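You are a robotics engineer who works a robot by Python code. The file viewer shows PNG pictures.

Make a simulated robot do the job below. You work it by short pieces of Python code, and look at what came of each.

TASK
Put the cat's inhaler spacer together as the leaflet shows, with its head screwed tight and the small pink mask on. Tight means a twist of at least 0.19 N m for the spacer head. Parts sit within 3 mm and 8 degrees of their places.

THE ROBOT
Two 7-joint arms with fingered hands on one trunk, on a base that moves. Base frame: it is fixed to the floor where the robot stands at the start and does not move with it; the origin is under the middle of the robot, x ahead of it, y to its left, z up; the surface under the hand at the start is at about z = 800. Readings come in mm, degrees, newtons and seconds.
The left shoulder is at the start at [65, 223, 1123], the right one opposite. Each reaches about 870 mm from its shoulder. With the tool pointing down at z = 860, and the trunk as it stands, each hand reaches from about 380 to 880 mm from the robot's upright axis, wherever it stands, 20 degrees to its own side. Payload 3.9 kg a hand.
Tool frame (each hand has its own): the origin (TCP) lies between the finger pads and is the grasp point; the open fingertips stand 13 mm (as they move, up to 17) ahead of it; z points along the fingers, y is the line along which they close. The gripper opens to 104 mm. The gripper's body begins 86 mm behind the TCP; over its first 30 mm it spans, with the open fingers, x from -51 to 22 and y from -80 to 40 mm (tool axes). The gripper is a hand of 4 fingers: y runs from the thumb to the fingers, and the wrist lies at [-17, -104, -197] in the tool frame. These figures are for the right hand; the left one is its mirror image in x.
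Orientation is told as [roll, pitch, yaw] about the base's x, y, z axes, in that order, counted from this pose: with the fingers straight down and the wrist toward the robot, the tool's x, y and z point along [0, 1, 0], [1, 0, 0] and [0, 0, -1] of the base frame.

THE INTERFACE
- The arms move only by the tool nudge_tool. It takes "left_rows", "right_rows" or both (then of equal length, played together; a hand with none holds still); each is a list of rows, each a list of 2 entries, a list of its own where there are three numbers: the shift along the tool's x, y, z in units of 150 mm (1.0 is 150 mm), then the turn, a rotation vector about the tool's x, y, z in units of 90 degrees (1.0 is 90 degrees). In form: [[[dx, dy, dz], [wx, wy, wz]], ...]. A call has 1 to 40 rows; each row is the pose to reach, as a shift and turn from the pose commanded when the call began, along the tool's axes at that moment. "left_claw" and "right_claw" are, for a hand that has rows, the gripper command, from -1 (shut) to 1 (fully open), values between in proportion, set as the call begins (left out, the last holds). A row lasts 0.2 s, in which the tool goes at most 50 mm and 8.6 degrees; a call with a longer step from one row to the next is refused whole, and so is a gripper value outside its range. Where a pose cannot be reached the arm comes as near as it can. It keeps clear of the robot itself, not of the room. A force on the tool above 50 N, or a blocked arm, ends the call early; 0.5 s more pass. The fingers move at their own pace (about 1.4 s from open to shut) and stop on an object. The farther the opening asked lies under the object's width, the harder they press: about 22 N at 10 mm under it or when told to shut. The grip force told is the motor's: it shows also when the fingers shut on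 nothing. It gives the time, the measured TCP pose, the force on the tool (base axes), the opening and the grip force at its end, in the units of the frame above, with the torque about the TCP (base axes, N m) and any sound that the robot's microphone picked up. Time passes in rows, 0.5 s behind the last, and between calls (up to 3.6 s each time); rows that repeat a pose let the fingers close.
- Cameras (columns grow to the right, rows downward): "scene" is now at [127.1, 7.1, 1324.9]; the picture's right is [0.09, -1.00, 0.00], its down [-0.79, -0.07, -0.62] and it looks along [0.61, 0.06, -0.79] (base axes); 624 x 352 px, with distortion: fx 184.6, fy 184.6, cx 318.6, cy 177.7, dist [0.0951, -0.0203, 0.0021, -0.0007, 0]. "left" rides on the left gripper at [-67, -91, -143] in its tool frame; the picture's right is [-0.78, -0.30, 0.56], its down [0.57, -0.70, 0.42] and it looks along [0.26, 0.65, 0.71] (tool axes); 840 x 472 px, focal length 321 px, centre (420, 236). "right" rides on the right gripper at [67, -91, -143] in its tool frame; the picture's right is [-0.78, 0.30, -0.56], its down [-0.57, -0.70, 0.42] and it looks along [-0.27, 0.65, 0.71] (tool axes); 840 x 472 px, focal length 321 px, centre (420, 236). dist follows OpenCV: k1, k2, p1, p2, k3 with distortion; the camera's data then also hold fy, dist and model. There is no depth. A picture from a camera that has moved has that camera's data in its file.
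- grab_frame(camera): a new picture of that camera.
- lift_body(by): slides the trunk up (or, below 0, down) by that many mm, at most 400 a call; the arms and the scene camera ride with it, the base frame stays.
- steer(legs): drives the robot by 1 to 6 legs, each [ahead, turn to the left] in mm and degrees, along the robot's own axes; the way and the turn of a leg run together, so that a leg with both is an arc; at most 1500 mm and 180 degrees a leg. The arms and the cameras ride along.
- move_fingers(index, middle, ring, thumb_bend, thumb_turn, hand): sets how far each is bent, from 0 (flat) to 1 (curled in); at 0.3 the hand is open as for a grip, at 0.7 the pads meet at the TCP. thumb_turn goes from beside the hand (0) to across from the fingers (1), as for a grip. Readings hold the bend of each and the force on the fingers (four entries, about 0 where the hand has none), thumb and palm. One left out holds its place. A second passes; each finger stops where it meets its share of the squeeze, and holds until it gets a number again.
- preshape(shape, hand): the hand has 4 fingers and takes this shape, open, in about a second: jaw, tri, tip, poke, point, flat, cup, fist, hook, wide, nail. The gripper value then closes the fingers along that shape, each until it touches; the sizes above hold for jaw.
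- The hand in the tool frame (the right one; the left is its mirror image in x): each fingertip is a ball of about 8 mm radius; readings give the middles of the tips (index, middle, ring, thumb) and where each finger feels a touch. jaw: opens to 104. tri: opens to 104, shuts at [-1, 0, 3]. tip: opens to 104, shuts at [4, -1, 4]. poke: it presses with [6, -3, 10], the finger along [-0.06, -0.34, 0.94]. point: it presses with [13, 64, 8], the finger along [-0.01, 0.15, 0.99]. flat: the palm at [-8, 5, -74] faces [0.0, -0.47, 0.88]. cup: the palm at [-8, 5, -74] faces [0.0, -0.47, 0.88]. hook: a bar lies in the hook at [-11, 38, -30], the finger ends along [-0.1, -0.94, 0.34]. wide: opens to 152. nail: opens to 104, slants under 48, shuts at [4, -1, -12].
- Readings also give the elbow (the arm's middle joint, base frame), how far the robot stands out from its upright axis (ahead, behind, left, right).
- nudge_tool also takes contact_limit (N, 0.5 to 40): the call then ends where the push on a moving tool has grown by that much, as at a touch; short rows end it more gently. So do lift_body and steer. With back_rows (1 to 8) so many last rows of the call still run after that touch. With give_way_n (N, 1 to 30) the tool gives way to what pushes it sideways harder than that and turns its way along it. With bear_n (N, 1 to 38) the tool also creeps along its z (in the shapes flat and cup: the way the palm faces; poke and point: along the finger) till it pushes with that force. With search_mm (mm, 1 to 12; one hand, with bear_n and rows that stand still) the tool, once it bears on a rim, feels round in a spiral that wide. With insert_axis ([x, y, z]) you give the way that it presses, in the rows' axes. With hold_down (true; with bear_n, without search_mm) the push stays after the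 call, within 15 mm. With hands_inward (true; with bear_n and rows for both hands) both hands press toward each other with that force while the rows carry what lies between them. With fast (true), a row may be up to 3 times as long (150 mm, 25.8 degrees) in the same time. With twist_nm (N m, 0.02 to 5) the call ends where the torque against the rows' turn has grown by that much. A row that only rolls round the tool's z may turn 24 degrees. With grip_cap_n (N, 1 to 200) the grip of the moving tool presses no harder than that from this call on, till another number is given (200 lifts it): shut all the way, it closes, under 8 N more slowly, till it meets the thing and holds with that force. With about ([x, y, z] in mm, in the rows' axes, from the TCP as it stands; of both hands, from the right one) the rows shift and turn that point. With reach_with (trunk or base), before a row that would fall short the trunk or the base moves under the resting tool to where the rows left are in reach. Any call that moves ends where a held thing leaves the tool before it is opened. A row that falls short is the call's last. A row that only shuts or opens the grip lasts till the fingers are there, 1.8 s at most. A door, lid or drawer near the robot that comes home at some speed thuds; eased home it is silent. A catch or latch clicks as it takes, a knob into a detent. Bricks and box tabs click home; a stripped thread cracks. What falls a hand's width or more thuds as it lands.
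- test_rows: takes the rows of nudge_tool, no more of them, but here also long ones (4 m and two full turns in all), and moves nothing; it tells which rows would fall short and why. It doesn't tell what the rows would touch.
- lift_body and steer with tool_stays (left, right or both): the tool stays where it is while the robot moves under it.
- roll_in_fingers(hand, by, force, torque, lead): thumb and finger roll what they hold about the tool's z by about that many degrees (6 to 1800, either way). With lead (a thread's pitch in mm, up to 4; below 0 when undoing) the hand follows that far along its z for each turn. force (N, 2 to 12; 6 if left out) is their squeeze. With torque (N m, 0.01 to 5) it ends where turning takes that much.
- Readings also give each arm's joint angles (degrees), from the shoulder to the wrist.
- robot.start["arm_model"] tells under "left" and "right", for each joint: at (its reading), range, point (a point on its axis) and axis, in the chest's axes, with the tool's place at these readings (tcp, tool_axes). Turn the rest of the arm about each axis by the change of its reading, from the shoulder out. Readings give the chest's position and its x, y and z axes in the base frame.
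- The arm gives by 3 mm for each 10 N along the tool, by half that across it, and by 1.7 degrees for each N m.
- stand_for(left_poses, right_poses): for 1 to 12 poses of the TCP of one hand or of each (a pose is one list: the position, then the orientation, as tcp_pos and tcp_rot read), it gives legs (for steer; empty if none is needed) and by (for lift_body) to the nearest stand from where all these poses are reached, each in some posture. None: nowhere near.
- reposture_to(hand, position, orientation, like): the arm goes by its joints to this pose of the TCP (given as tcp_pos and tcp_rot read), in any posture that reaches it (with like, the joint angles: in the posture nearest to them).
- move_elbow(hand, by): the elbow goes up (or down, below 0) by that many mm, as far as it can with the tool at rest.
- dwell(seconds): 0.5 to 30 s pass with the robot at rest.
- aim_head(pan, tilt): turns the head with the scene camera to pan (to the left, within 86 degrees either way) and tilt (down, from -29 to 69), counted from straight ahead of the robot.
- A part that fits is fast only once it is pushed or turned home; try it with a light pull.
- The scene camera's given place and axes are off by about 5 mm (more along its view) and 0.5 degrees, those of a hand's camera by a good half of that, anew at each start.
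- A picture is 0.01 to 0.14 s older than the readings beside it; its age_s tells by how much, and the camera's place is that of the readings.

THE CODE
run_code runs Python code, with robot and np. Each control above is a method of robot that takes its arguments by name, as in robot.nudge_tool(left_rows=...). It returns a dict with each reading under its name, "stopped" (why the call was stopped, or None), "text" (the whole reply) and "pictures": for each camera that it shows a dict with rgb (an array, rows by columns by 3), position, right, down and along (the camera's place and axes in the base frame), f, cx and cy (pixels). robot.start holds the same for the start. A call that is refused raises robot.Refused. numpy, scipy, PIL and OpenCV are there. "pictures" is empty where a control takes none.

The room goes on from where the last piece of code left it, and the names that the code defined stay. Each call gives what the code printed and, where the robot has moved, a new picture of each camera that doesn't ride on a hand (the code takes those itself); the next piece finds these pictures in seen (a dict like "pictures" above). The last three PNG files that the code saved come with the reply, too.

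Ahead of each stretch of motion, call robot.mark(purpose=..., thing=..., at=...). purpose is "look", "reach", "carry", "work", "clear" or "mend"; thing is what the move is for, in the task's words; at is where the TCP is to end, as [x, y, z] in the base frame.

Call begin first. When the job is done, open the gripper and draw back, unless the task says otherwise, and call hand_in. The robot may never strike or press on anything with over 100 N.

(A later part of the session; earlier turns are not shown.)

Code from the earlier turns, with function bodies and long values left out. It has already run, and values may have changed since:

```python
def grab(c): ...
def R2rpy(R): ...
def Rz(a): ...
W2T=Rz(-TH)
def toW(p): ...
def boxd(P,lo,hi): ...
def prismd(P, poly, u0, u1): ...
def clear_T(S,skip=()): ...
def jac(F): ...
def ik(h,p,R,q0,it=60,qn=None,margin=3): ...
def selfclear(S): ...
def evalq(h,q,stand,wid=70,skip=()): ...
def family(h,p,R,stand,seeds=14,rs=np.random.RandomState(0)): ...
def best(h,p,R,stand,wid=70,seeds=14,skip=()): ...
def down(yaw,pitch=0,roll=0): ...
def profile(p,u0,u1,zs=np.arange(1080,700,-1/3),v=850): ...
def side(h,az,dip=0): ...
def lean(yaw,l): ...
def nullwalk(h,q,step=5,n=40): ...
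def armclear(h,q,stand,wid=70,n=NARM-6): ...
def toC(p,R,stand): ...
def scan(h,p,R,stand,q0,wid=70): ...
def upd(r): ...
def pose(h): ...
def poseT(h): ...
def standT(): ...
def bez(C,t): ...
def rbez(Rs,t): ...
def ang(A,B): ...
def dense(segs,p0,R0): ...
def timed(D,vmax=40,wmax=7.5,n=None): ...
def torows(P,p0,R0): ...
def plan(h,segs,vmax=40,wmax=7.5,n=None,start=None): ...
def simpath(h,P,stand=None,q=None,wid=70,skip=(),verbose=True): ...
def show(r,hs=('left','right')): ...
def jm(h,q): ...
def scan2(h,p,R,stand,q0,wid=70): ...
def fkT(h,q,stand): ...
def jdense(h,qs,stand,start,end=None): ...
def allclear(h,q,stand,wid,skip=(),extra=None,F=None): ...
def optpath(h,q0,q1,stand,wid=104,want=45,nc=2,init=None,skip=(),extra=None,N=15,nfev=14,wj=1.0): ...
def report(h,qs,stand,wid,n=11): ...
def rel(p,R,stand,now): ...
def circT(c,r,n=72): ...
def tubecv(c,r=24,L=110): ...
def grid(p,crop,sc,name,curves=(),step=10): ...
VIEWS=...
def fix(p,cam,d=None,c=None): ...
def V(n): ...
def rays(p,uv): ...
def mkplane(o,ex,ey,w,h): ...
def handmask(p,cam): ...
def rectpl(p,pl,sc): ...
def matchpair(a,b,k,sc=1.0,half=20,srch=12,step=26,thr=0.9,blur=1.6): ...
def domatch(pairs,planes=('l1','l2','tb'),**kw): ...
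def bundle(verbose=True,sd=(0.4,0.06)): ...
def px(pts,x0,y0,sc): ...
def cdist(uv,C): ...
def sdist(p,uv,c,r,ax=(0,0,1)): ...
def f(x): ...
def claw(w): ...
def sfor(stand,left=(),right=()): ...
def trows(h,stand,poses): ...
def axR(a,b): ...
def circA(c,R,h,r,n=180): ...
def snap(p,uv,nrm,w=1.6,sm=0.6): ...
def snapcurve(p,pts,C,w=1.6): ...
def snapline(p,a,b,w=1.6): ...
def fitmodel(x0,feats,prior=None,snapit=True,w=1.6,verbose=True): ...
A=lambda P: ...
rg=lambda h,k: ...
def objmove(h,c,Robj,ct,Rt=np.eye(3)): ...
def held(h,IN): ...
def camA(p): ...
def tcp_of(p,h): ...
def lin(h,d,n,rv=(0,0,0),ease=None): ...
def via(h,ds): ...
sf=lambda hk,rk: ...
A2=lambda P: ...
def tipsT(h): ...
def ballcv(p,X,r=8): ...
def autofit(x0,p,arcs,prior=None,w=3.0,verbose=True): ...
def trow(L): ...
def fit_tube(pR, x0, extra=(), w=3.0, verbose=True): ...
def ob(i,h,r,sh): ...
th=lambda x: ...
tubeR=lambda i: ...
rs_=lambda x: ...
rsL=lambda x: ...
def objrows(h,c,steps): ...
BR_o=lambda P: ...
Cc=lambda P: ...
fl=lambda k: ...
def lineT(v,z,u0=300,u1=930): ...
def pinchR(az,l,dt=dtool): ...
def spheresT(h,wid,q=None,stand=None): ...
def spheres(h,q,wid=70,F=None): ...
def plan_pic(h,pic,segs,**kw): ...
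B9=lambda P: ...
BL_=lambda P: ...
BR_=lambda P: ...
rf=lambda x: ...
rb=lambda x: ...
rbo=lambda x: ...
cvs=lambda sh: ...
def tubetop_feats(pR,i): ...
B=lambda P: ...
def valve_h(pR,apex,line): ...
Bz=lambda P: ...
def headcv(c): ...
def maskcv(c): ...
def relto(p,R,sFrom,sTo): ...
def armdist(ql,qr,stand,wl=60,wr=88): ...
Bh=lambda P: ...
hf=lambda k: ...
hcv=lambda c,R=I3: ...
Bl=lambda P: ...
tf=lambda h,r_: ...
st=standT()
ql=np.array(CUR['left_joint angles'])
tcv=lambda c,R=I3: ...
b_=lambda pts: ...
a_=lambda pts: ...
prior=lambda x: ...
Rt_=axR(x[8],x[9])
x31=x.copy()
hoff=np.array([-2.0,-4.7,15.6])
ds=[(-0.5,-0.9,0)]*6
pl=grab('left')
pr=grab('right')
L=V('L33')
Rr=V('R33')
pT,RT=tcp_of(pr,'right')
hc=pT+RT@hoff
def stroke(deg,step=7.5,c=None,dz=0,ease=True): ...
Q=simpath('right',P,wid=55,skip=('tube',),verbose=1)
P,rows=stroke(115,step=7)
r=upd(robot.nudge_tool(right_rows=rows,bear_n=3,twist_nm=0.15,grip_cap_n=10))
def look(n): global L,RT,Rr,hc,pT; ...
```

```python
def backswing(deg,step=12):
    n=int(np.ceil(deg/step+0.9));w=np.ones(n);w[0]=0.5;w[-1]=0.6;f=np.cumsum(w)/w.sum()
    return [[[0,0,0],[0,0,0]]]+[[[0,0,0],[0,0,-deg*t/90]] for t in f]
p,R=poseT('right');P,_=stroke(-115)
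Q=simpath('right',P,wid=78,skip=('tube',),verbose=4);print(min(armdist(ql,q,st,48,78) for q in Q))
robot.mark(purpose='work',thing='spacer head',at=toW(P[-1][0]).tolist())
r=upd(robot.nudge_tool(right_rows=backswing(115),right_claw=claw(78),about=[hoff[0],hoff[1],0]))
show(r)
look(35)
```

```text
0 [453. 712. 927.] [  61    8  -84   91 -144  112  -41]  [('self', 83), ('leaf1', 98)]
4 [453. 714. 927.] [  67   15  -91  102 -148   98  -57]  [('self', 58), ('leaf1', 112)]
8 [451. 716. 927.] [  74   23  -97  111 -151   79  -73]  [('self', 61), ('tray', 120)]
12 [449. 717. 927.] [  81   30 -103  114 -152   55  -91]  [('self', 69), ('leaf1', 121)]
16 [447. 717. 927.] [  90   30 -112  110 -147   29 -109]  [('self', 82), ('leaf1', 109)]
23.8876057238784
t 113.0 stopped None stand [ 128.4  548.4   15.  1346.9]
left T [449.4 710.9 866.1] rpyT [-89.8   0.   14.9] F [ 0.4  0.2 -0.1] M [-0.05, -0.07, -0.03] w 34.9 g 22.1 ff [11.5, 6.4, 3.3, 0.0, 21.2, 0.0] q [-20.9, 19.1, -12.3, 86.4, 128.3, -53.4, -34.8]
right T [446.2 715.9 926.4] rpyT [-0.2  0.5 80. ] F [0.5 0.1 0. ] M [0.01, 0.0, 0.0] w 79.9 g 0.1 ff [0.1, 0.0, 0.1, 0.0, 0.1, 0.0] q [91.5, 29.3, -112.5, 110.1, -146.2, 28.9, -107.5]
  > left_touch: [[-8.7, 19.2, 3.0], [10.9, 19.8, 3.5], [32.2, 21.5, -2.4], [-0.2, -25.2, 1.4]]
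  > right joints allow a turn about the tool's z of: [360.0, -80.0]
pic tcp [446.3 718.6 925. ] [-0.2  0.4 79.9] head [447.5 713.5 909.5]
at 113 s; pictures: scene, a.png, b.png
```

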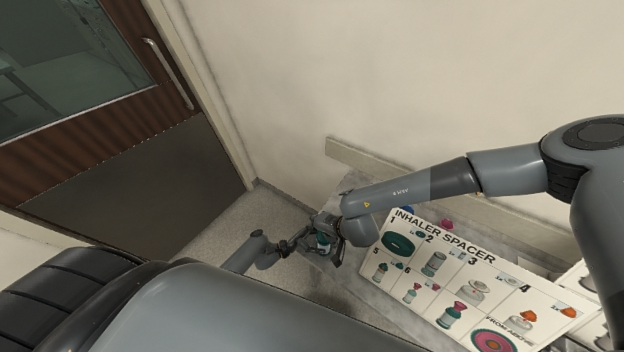

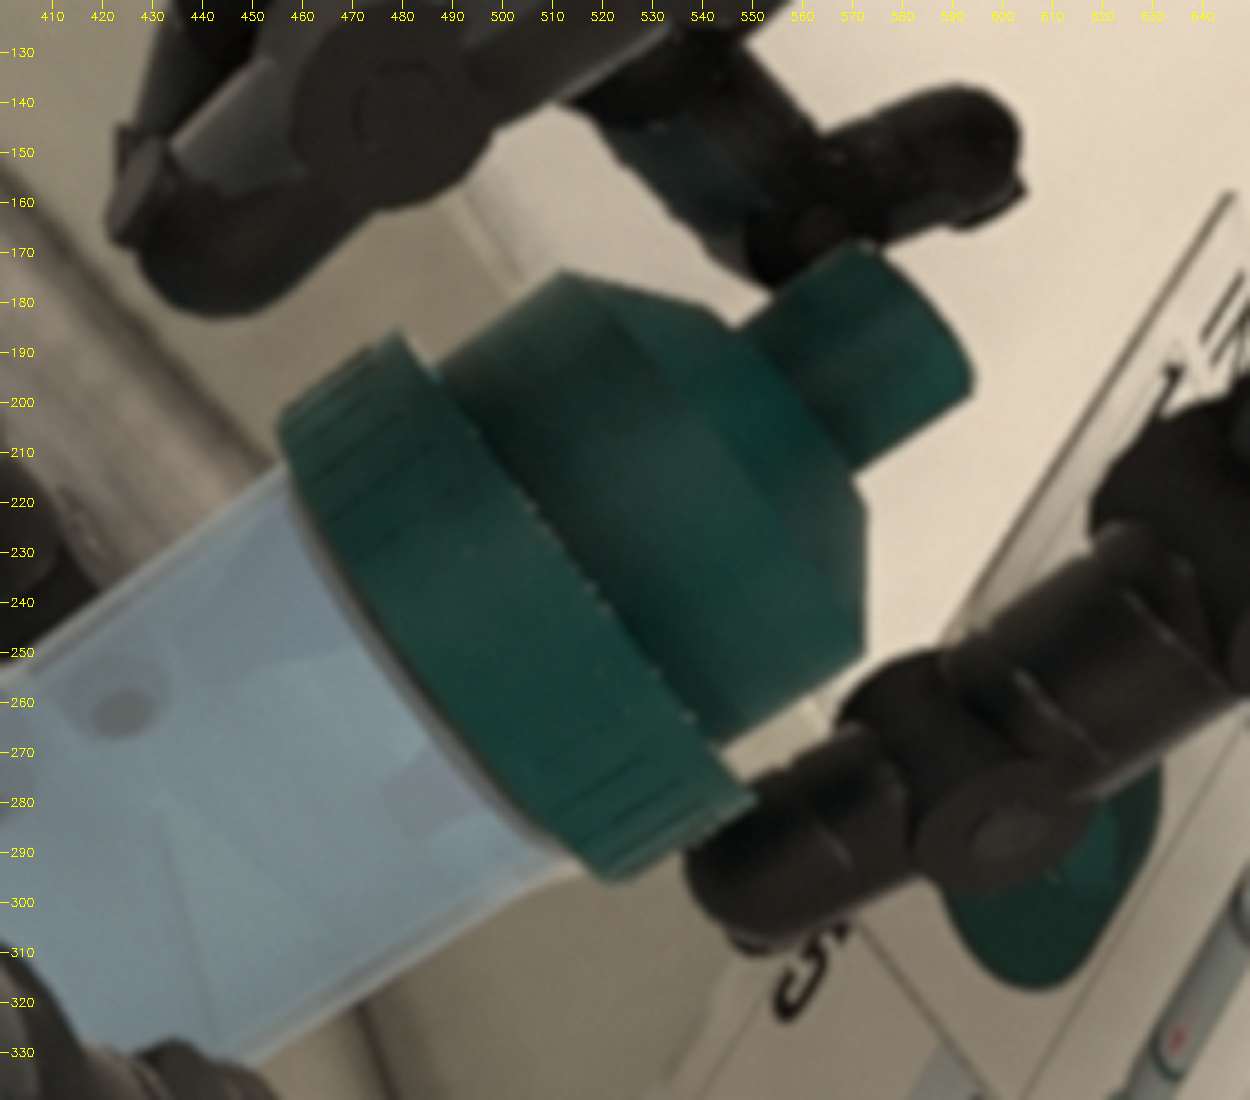

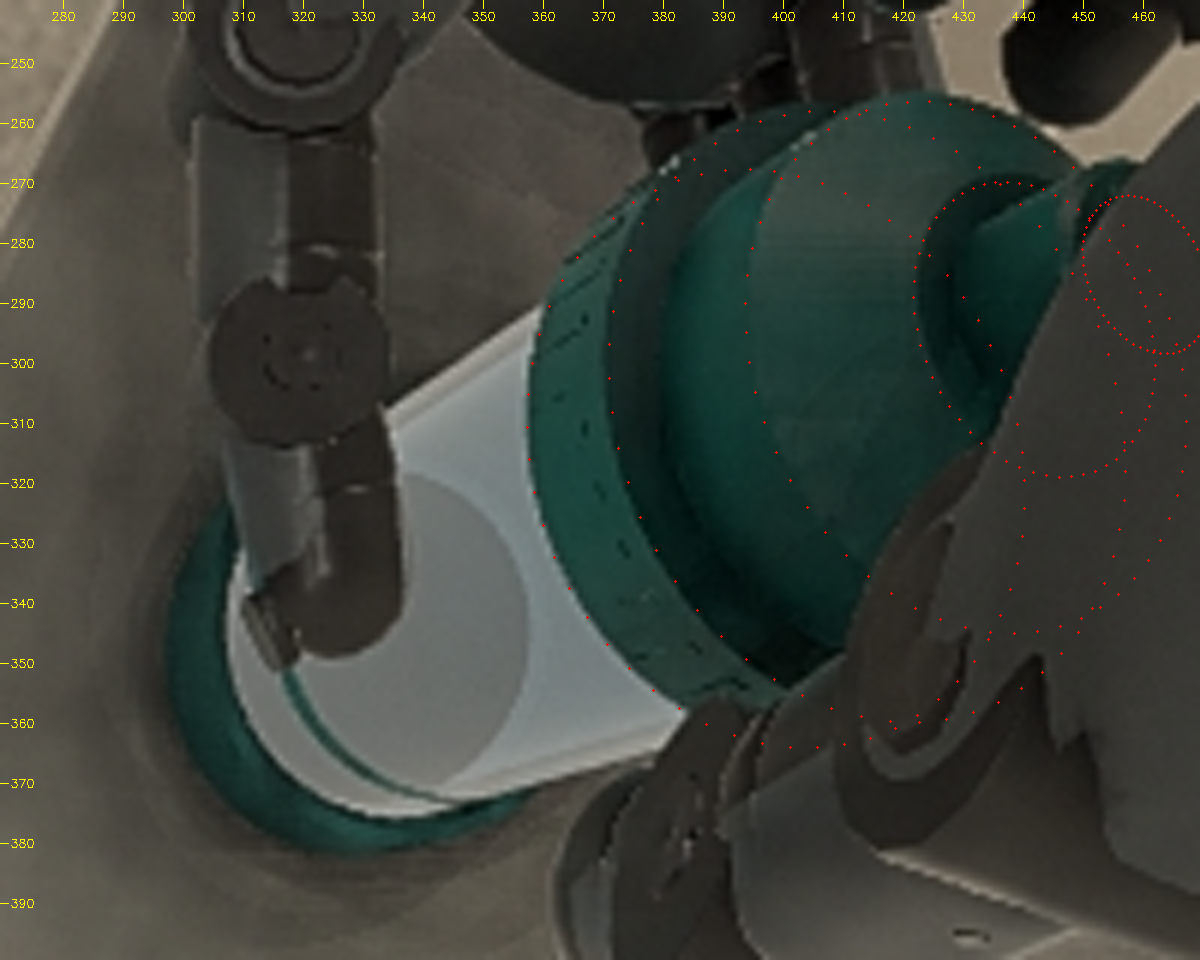

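```python
def fwd(deg,step=7,still=2):
    n=int(np.ceil(deg/step+0.9));w=np.ones(n);w[0]=0.5;w[-1]=0.6;f=np.cumsum(w)/w.sum()
    return [[[0,0,0],[0,0,0]]]*still+[[[0,0,0],[0,0,deg*t/90]] for t in f]
P,_=stroke(115)
Q=simpath('right',P,wid=55,skip=('tube',),verbose=4);print(min(armdist(ql,q,st,48,55) for q in Q))
robot.mark(purpose='work',thing='spacer head',at=toW(P[-1][0]).tolist())
r=upd(robot.nudge_tool(right_rows=fwd(115),right_claw=-1,about=[hoff[0],hoff[1],0],bear_n=2.5,twist_nm=0.15,grip_cap_n=10))
show(r)
look(36)
```

```text
0 [446. 716. 926.] [  90   30 -111  111 -147   33 -106]  [('self', 78), ('leaf1', 114)]
4 [449. 716. 926.] [  79   28 -102  114 -151   61  -87]  [('self', 70), ('leaf1', 121)]
8 [451. 714. 926.] [  72   21  -96  109 -150   84  -70]  [('self', 60), ('leaf1', 118)]
12 [452. 712. 926.] [  66   14  -90  100 -146  101  -54]  [('self', 62), ('leaf1', 108)]
16 [452. 710. 926.] [  63    8  -85   89 -140  111  -37]  [('self', 89), ('leaf1', 99)]
27.374722108600224
t 119.7 stopped None stand [ 128.2  548.1   15.  1346.9]
left T [449.4 710.5 866.1] rpyT [-89.8  -0.1  14.8] F [ 0.7 -0.3  0.5] M [-0.01, -0.06, -0.07] w 34.8 g 21.7 ff [11.8, 6.8, 3.0, 0.0, 20.6, 0.1] q [-20.8, 19.1, -12.4, 86.4, 128.3, -53.4, -34.8]
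right T [454.  711.4 921.5] rpyT [ -0.3  -0.1 -35.1] F [-0.2  0.4  0.2] M [0.06, 0.04, 0.0] w 46.1 g 10.2 ff [5.5, 4.5, 0.0, 0.0, 10.4, 0.0] q [61.2, 7.3, -84.8, 88.3, -142.2, 111.7, -37.9]
  > left_touch: [[-8.6, 20.1, 2.8], [11.2, 20.6, 2.2], [31.8, 21.6, -1.7], [0.1, -24.4, 1.6]]
  > right_touch: [[6.5, 21.6, 4.5], [-8.3, 22.3, 2.5], -, [0.3, -32.9, 2.5]]
  > right joints allow a turn about the tool's z of: [260.0, -200.0]
pic tcp [453.  712.4 921.7] [ -0.3  -0.2 -35.1] head [448.  713.4 906.1]
at 120 s; pictures: scene, a.png, b.png
```

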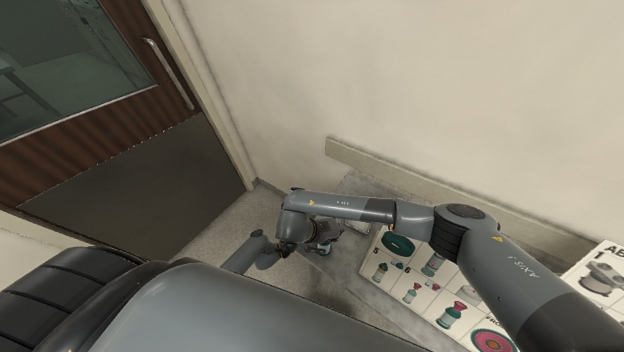

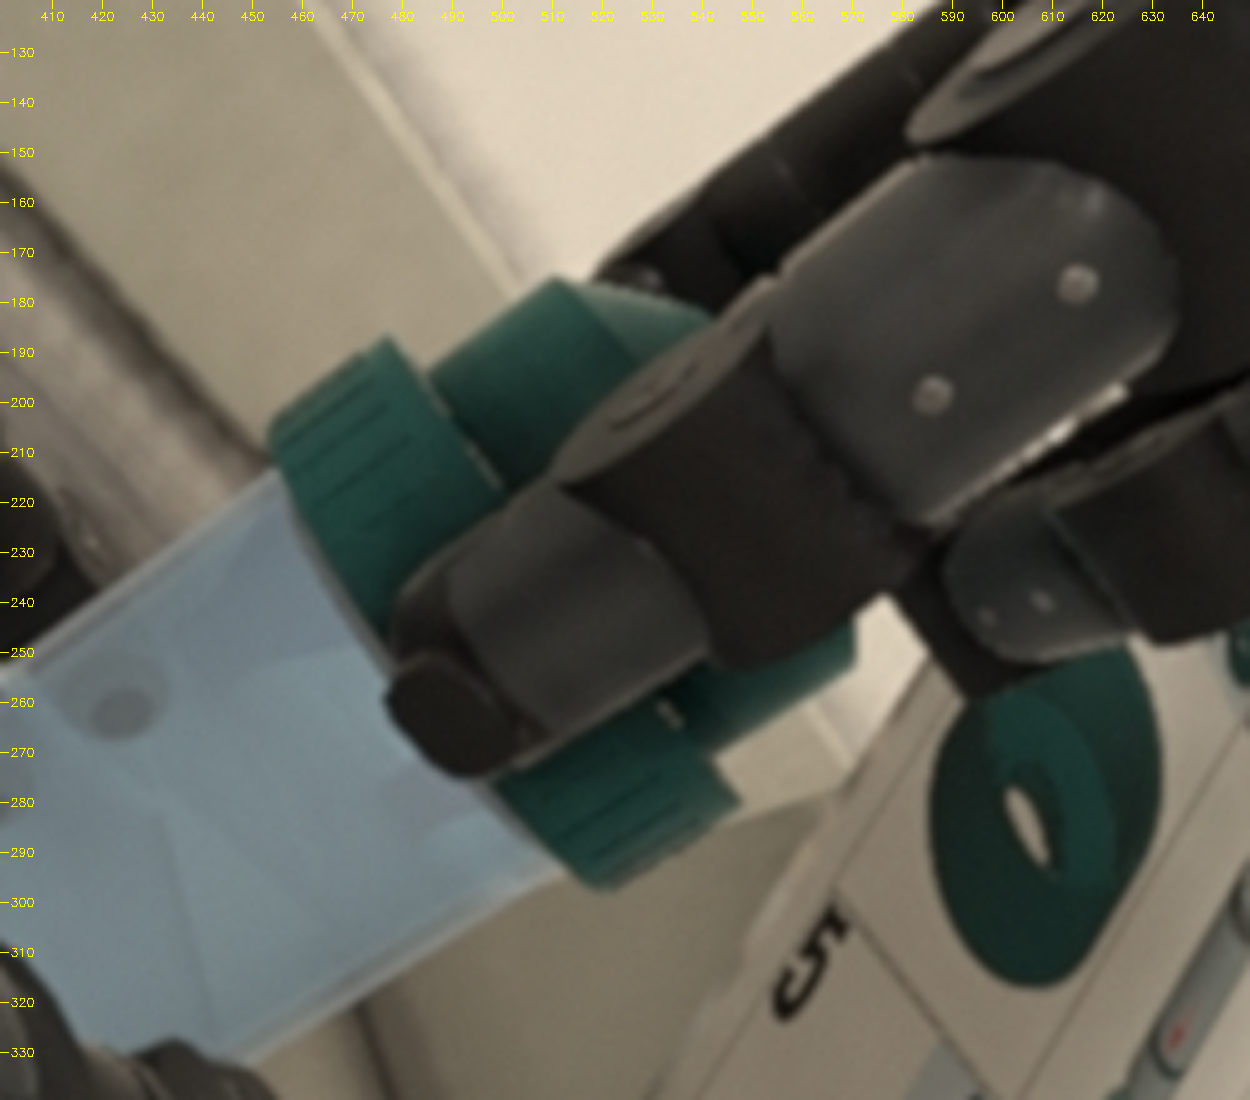

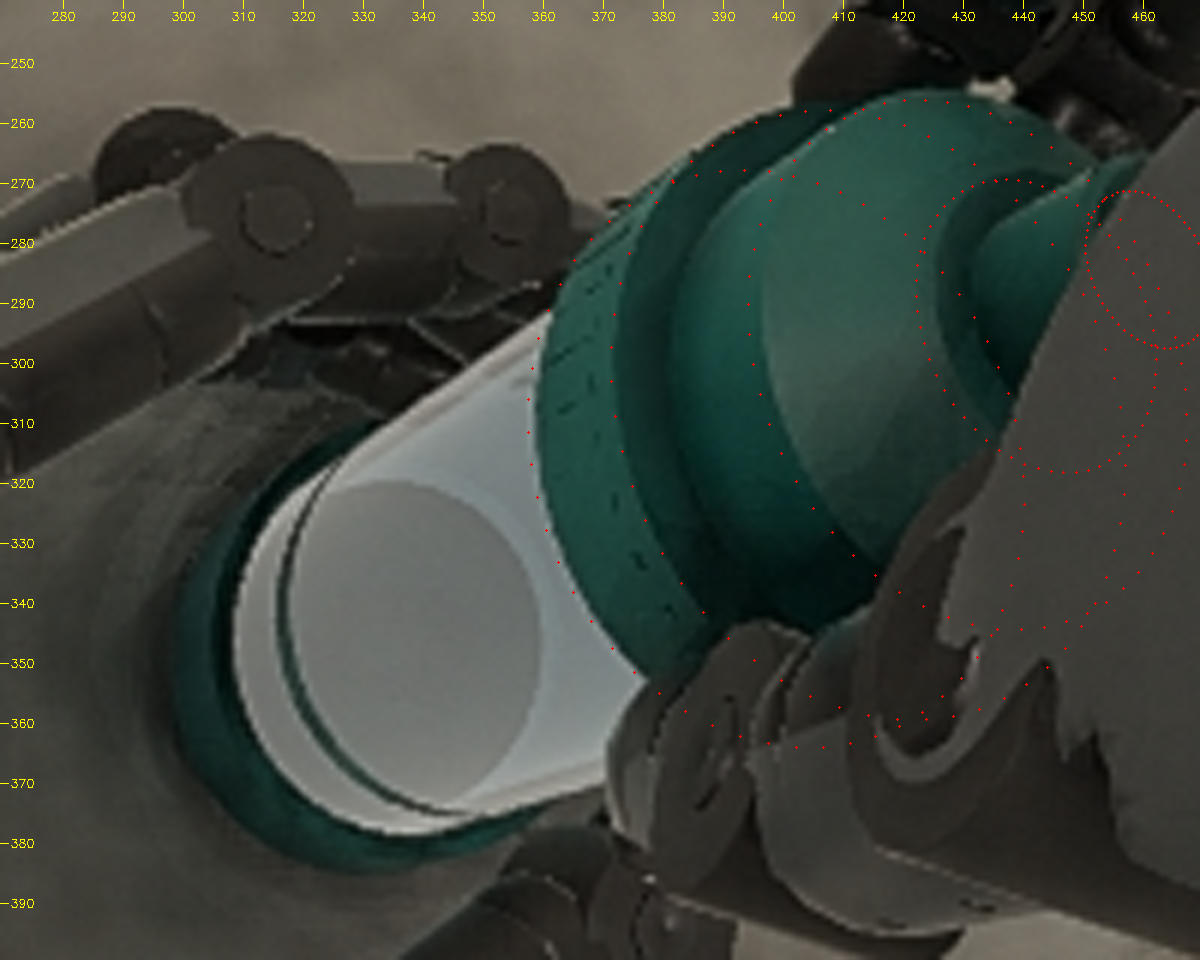

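```python
def cycle(n,deg=115,up=0,step=7,tw=0.15,cap=10,back=115):
    global r
    rows=backswing(back)
    for k in rows[1:]: k[0]=[0,0,-up/150]
    P,_=stroke(-back)
    Q=simpath('right',P,wid=76,skip=('tube',),verbose=False)
    m=min(min(evalq('right',q,st,76,('tube',)).values()) for q in Q);print('clear',round(m),round(min(armdist(ql,q,st,48,76) for q in Q)))
    assert m>35
    robot.mark(purpose='work',thing='spacer head',at=toW(P[-1][0]).tolist())
    r=upd(robot.nudge_tool(right_rows=rows,right_claw=claw(76),about=[hoff[0],hoff[1],0]))
    show(r,('right',))
    if r['stopped']: return
    rows=fwd(deg,step)
    for k in rows: k[0]=[0,0,k[1][2]*90/360*3.1/150]
    P,_=stroke(deg)
    robot.mark(purpose='work',thing='spacer head',at=toW(P[-1][0]).tolist())
    r=upd(robot.nudge_tool(right_rows=rows,right_claw=-1,about=[hoff[0],hoff[1],0],twist_nm=tw,grip_cap_n=cap))
    show(r)
    look(n)
cycle(37,up=2.0)
```

```text
clear 57 19
t 123.3 stopped None stand [ 128.4  548.    15.  1346.3]
right T [447.2 717.5 923.6] rpyT [-0.5  0.5 80. ] F [-1.  -0.3  0.4] M [0.03, 0.0, -0.05] w 76.3 g 0.1 ff [0.0, 0.0, 0.0, 0.0, 0.0, 0.0] q [94.7, 26.9, -115.1, 110.2, -149.4, 28.2, -100.8]
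  > left_touch: [[-9.3, 20.4, 2.3], [11.1, 20.1, 1.8], [31.6, 21.2, -2.0], [0.0, -24.8, 0.9]]
  > right joints allow a turn about the tool's z of: [360.0, -80.0]
t 129.1 stopped None stand [ 129.1  548.7   15.  1348.5]
left T [450.6 710.8 866.2] rpyT [-89.9  -0.1  14.8] F [ 2.1 -0.2  0.3] M [-0.03, 0.05, -0.03] w 35.3 g 22.0 ff [12.8, 6.9, 2.4, 0.0, 19.2, 0.1] q [-20.7, 19.1, -12.3, 86.1, 128.3, -53.5, -34.8]
right T [453.4 711.1 922.6] rpyT [ -0.3   0.1 -35. ] F [-2.  -0.2  0.2] M [0.08, 0.1, 0.05] w 45.3 g 9.4 ff [4.1, 5.2, 0.0, 0.0, 11.0, 0.1] q [72.7, 5.9, -94.0, 86.2, -127.9, 103.6, -30.4]
  > left_touch: [[-9.4, 19.5, 2.7], [11.1, 19.6, 2.0], [32.2, 21.0, -2.2], [0.5, -25.0, 1.1]]
  > right_touch: [[8.2, 20.8, 4.5], [-9.0, 20.6, 4.0], -, [0.1, -32.3, 1.9]]
  > right joints allow a turn about the tool's z of: [260.0, -200.0]
pic tcp [453.1 709.6 921.9] [ -0.3  -0.  -35.2] head [448.1 710.6 906.3]
at 129 s; pictures: scene, a.png, b.png
```

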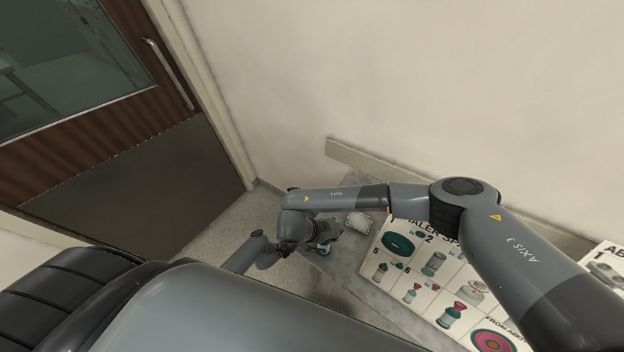

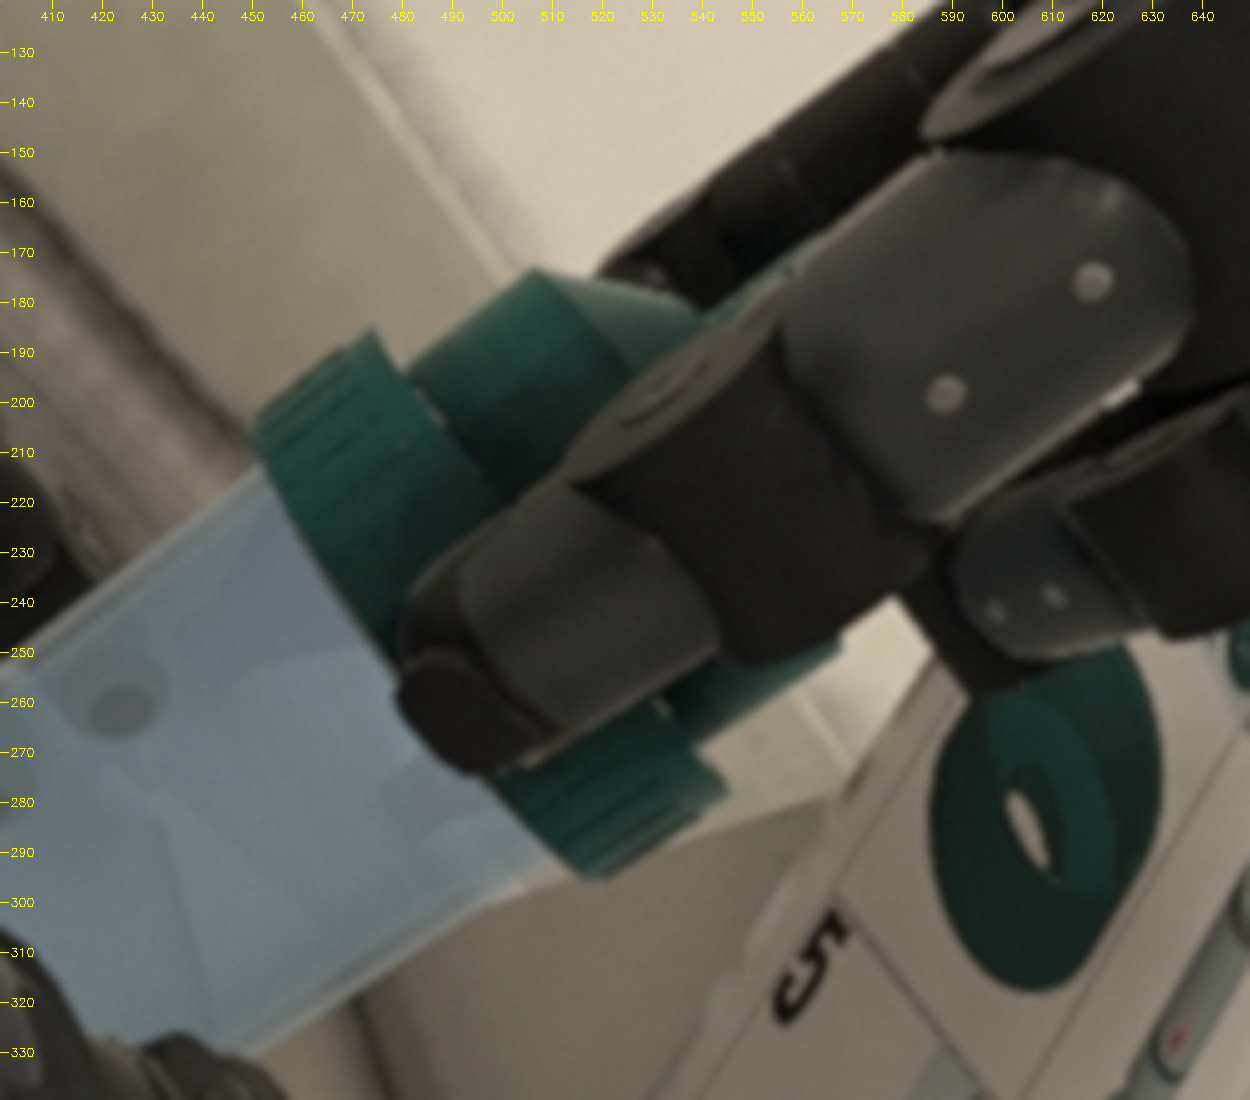

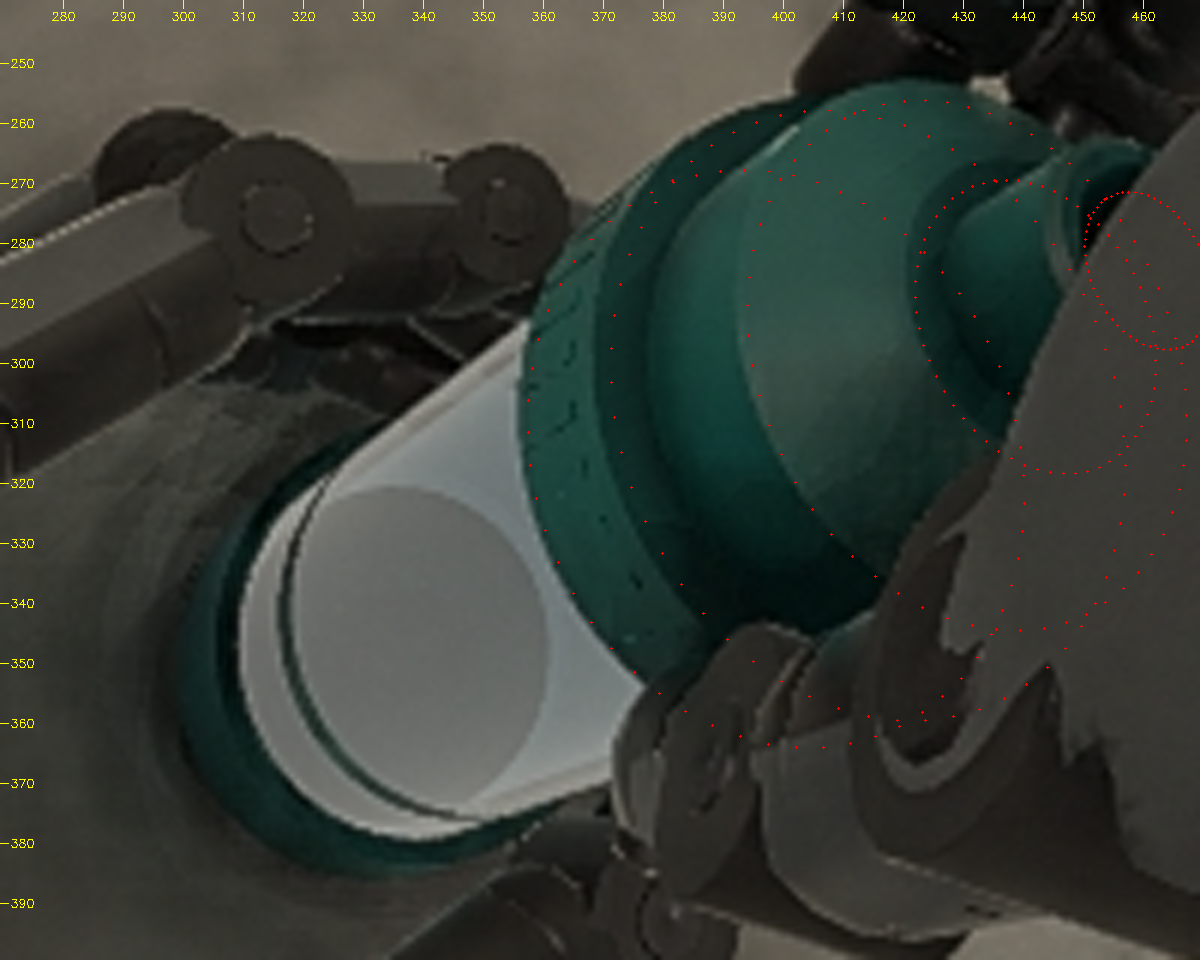

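```python
def cycle(n,deg=115,up=0,step=7,tw=0.15,cap=10,back=115,dT=(0,0)):
    global r
    rows=backswing(back);p,R=poseT('right')
    for k in rows[1:]: k[0]=(R.T@np.array([dT[0],dT[1],up])/150).tolist()
    P,_=stroke(-back)
    Q=simpath('right',P,wid=76,skip=('tube',),verbose=False)
    m=min(min(evalq('right',q,st,76,('tube',)).values()) for q in Q);print('clear',round(m),round(min(armdist(ql,q,st,48,76) for q in Q)))
    assert m>35
    robot.mark(purpose='work',thing='spacer head',at=toW(P[-1][0]).tolist())
    r=upd(robot.nudge_tool(right_rows=rows,right_claw=claw(76),about=[hoff[0],hoff[1],0]))
    show(r,('right',))
    if r['stopped']: return
    rows=fwd(deg,step)
    for k in rows: k[0]=[0,0,k[1][2]*90/360*3.1/150]
    P,_=stroke(deg)
    robot.mark(purpose='work',thing='spacer head',at=toW(P[-1][0]).tolist())
    r=upd(robot.nudge_tool(right_rows=rows,right_claw=-1,about=[hoff[0],hoff[1],0],twist_nm=tw,grip_cap_n=cap))
    show(r)
    look(n)
cycle(38,up=1.2,step=5.5,dT=(-0.9,0.2))
```

```text
clear 57 18
t 133.2 stopped None stand [ 128.3  548.2   15.  1349.6]
right T [447.7 716.4 923. ] rpyT [-0.5  0.5 80.1] F [ 0.1 -0.6 -0.5] M [-0.01, -0.03, 0.0] w 74.9 g 0.1 ff [0.0, 0.0, 0.0, 0.0, 0.0, 0.0] q [98.0, 23.8, -117.9, 110.3, -153.1, 27.5, -92.8]
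  > left_touch: [[-9.1, 19.6, 2.8], [11.4, 20.0, 2.5], [31.8, 20.6, -2.2], [0.0, -25.2, 0.9]]
  > right joints allow a turn about the tool's z of: [360.0, -80.0]
t 139.4 stopped None stand [ 128.3  549.5   15.  1345.7]
left T [450.3 710.3 866.1] rpyT [-89.8  -0.1  14.7] F [ 1.2 -2.1  1.7] M [-0.01, -0.07, -0.05] w 35.0 g 22.1 ff [11.1, 7.5, 2.6, 0.1, 20.6, 0.1] q [-21.0, 19.2, -12.4, 86.9, 128.3, -53.2, -34.6]
right T [450.9 711.4 922.9] rpyT [ -0.4   0.  -34.8] F [-0.8  2.   0. ] M [0.1, 0.06, 0.04] w 44.6 g 10.3 ff [4.5, 4.5, 0.1, 0.1, 9.9, 0.0] q [72.1, 6.0, -93.2, 86.6, -128.8, 104.5, -31.0]
  > left_touch: [[-10.0, 20.0, 3.4], [11.0, 20.7, 1.1], [32.2, 20.7, -2.3], [-0.3, -25.5, 1.3]]
  > right_touch: [[8.5, 22.7, 4.2], [-10.1, 22.4, 4.4], -, [-2.2, -32.6, 2.4]]
  > right joints allow a turn about the tool's z of: [260.0, -200.0]
pic tcp [453.2 712.1 921.5] [ -0.3  -0.1 -34.8] head [448.1 713.1 905.9]
at 139 s; pictures: scene, a.png, b.png
```

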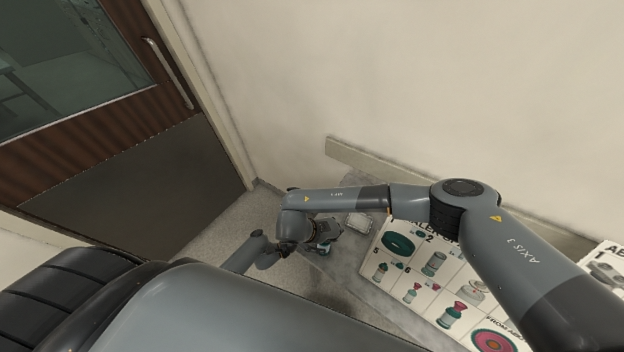

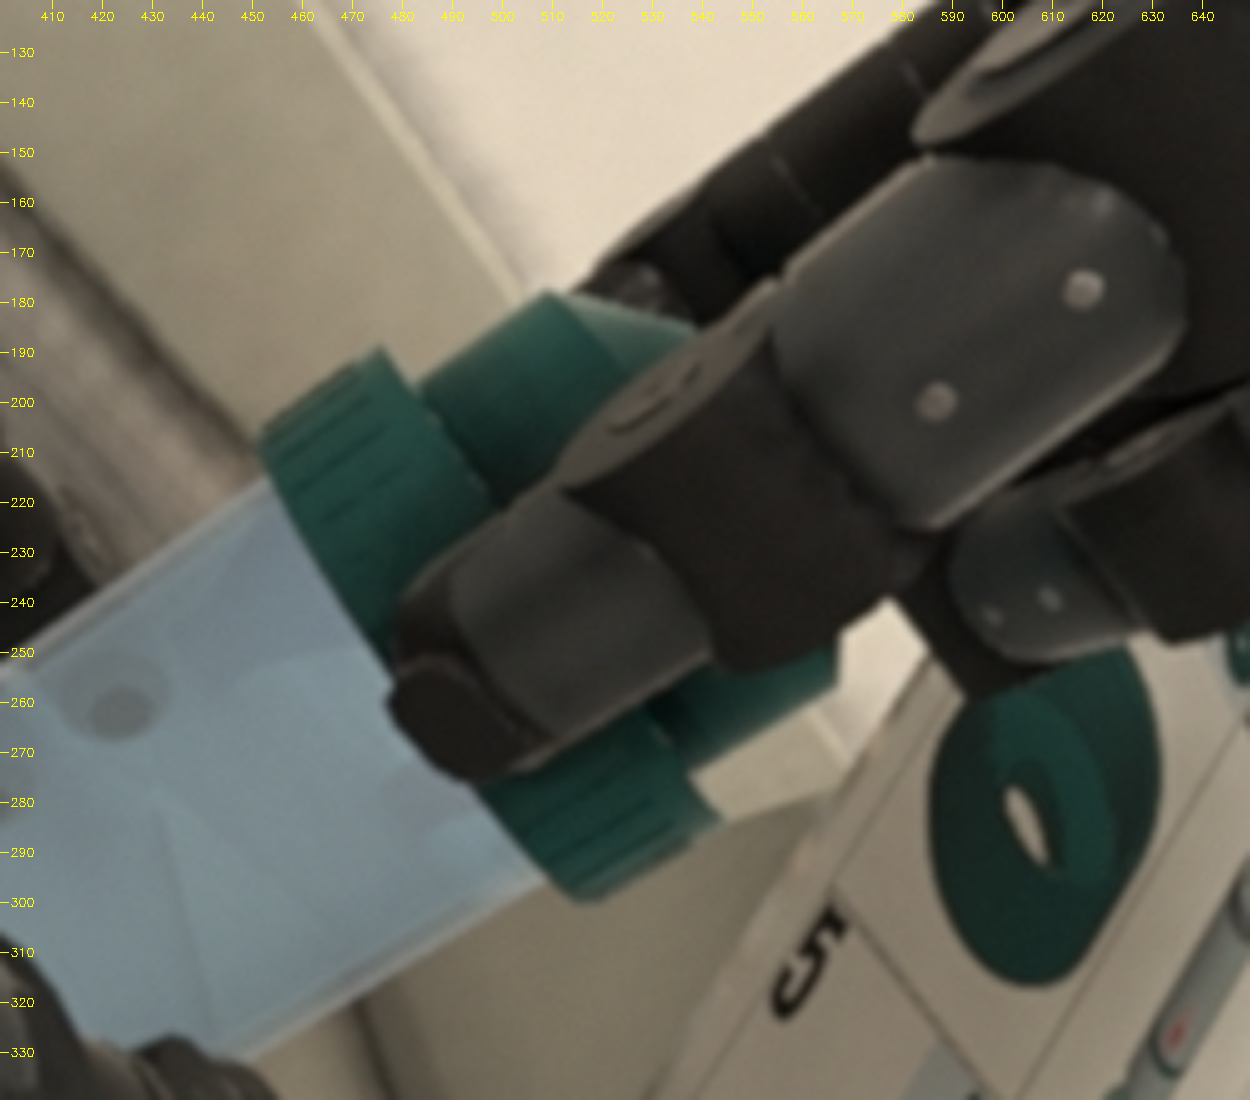

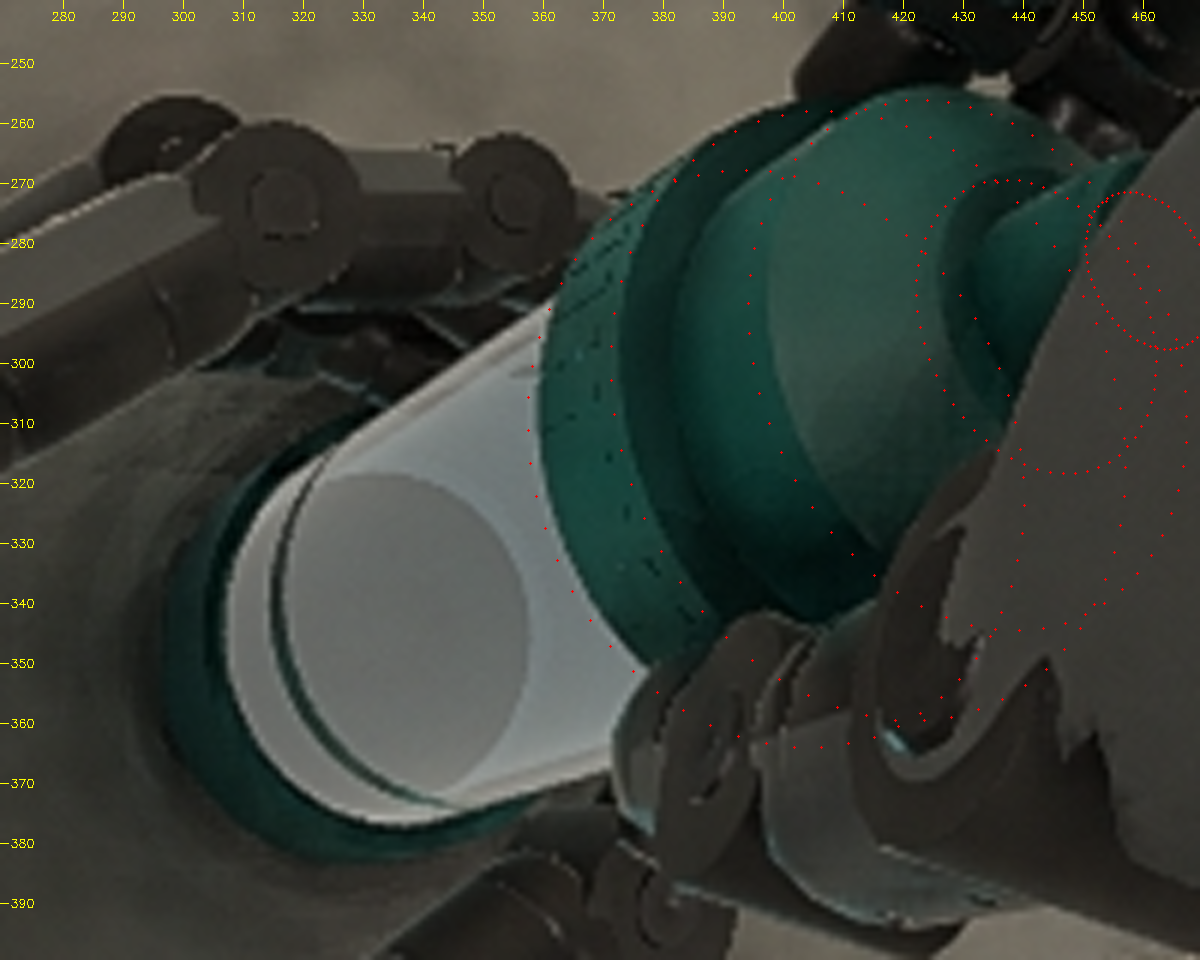

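```python
cycle(39,up=0.5,step=5.5,dT=(0,0.3))
```

```text
clear 54 21
t 143.2 stopped None stand [ 127.6  547.7   15.  1344.4]
right T [445.2 718.5 922.7] rpyT [-0.1  0.5 80.1] F [ 0.8 -0.8 -0.6] M [0.03, 0.05, -0.01] w 76.0 g 0.1 ff [0.0, 0.0, 0.1, 0.0, 0.0, 0.0] q [98.8, 24.0, -117.6, 110.7, -152.5, 27.3, -92.7]
  > left_touch: [[-9.3, 20.4, 3.2], [11.1, 19.9, 2.5], [32.1, 21.0, -2.0], [0.6, -24.6, 1.7]]
  > right joints allow a turn about the tool's z of: [360.0, -80.0]
t 148.1 stopped stopped in row 17 (right hand): the torque grew by the amount asked; the commanded pose is now the measured one stand [ 127.5  548.    15.  1344.5]
left T [450.1 710.3 866.1] rpyT [-89.9  -0.3  14.4] F [-0.8 -0.8  0.1] M [0.0, -0.06, -0.05] w 34.8 g 22.2 ff [11.1, 6.8, 2.5, 0.1, 20.3, 0.0] q [-20.9, 19.5, -12.5, 87.1, 128.2, -53.4, -34.4]
right T [452.2 715.9 922.4] rpyT [-0.7  0.5  7.6] F [0.3 0.9 0.1] M [0.05, -0.02, 0.08] w 44.8 g 10.5 ff [5.8, 5.2, 0.0, 0.0, 9.5, 0.0] q [80.0, 14.7, -100.7, 103.7, -139.8, 85.9, -55.5]
  > left_touch: [[-8.9, 19.3, 3.9], [10.6, 19.7, 1.3], [31.6, 21.5, -1.9], [0.0, -24.9, 0.6]]
  > right_touch: [[7.1, 19.9, 4.1], [-10.0, 22.4, 3.9], -, [-2.0, -32.2, 2.5]]
  > right joints allow a turn about the tool's z of: [300.0, -160.0]
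  > stopped in row 17 (right hand): the torque grew by the amount asked; the commanded pose is now the measured one
pic tcp [451.7 716.6 921.6] [-0.5  0.5  7.7] head [447.2 713.9 906. ]
at 148 s; pictures: scene, a.png, b.png
```

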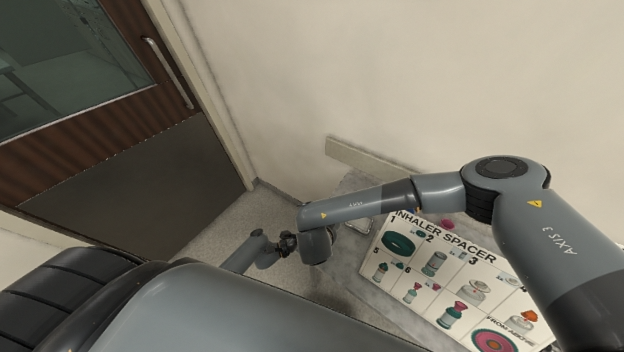

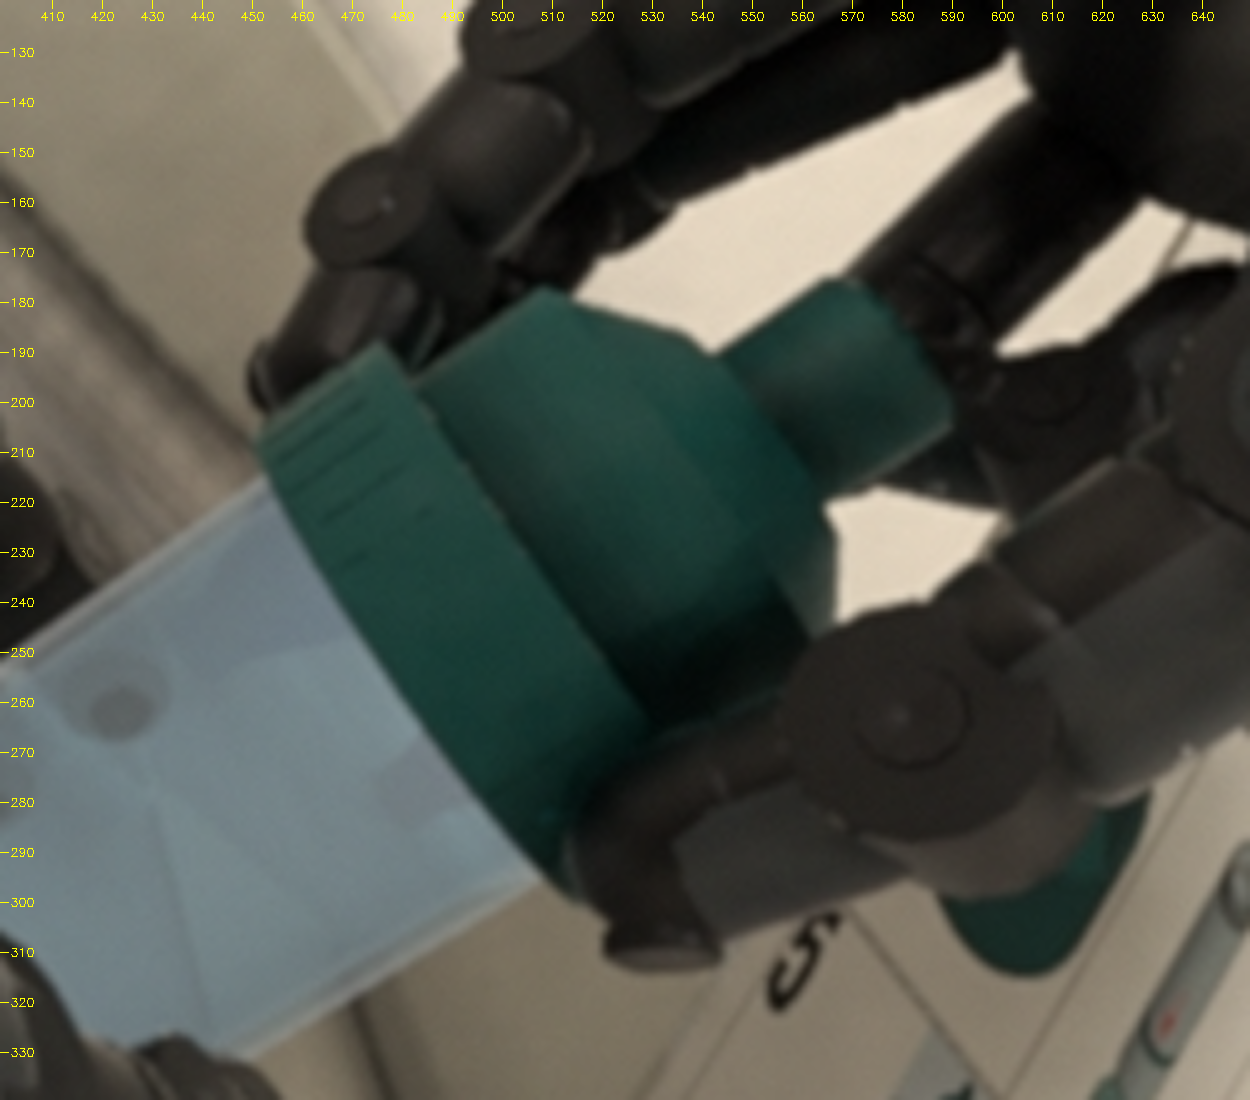

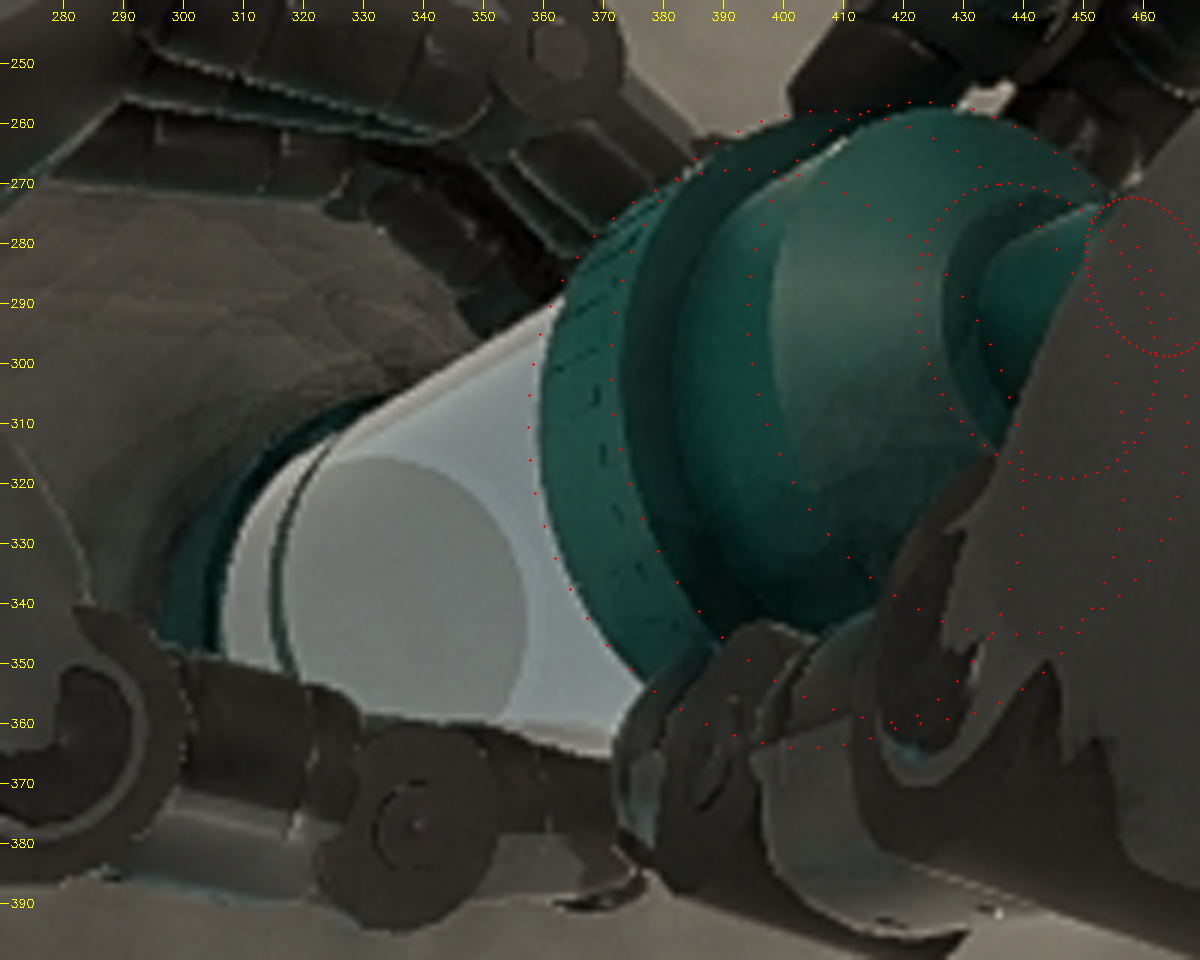

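```python
rows=[[[0,0,0],[0,0,a/90]] for a in np.arange(1,8.1,1.0)]
robot.mark(purpose='work',thing='spacer head',at=toW(poseT('right')[0]).tolist())
r=upd(robot.nudge_tool(right_rows=rows,about=[hoff[0],hoff[1],0],twist_nm=0.26))
show(r)
look(40)
```

```text
t 151.8 stopped None stand [ 127.4  548.2   15.  1344.5]
left T [449.9 710.  866.2] rpyT [-89.9  -0.4  14.2] F [-2.  -0.9  0.4] M [-0.04, -0.1, -0.27] w 34.1 g 22.3 ff [11.1, 7.6, 2.4, 0.0, 20.2, 0.0] q [-20.7, 19.5, -12.6, 87.0, 128.2, -53.6, -34.4]
right T [452.3 715.4 922.3] rpyT [-0.8  0.2 -0.2] F [1.  2.  0.7] M [0.02, 0.02, 0.3] w 44.3 g 9.8 ff [6.0, 6.1, 0.0, 0.1, 9.1, 0.0] q [78.4, 12.7, -99.3, 100.9, -138.0, 90.6, -51.0]
  > left_touch: [[-9.1, 20.3, 2.7], [10.9, 20.3, 1.7], [31.3, 21.6, -2.0], [1.1, -24.1, 1.8]]
  > right_touch: [[7.2, 20.2, 3.5], [-10.6, 21.7, 4.0], -, [-0.8, -32.0, 2.3]]
  > right joints allow a turn about the tool's z of: [290.0, -160.0]
pic tcp [452.4 715.2 921.9] [-0.7  0.1 -0.2] head [447.7 713.  906.3]
at 152 s; pictures: scene, a.png, b.png
```

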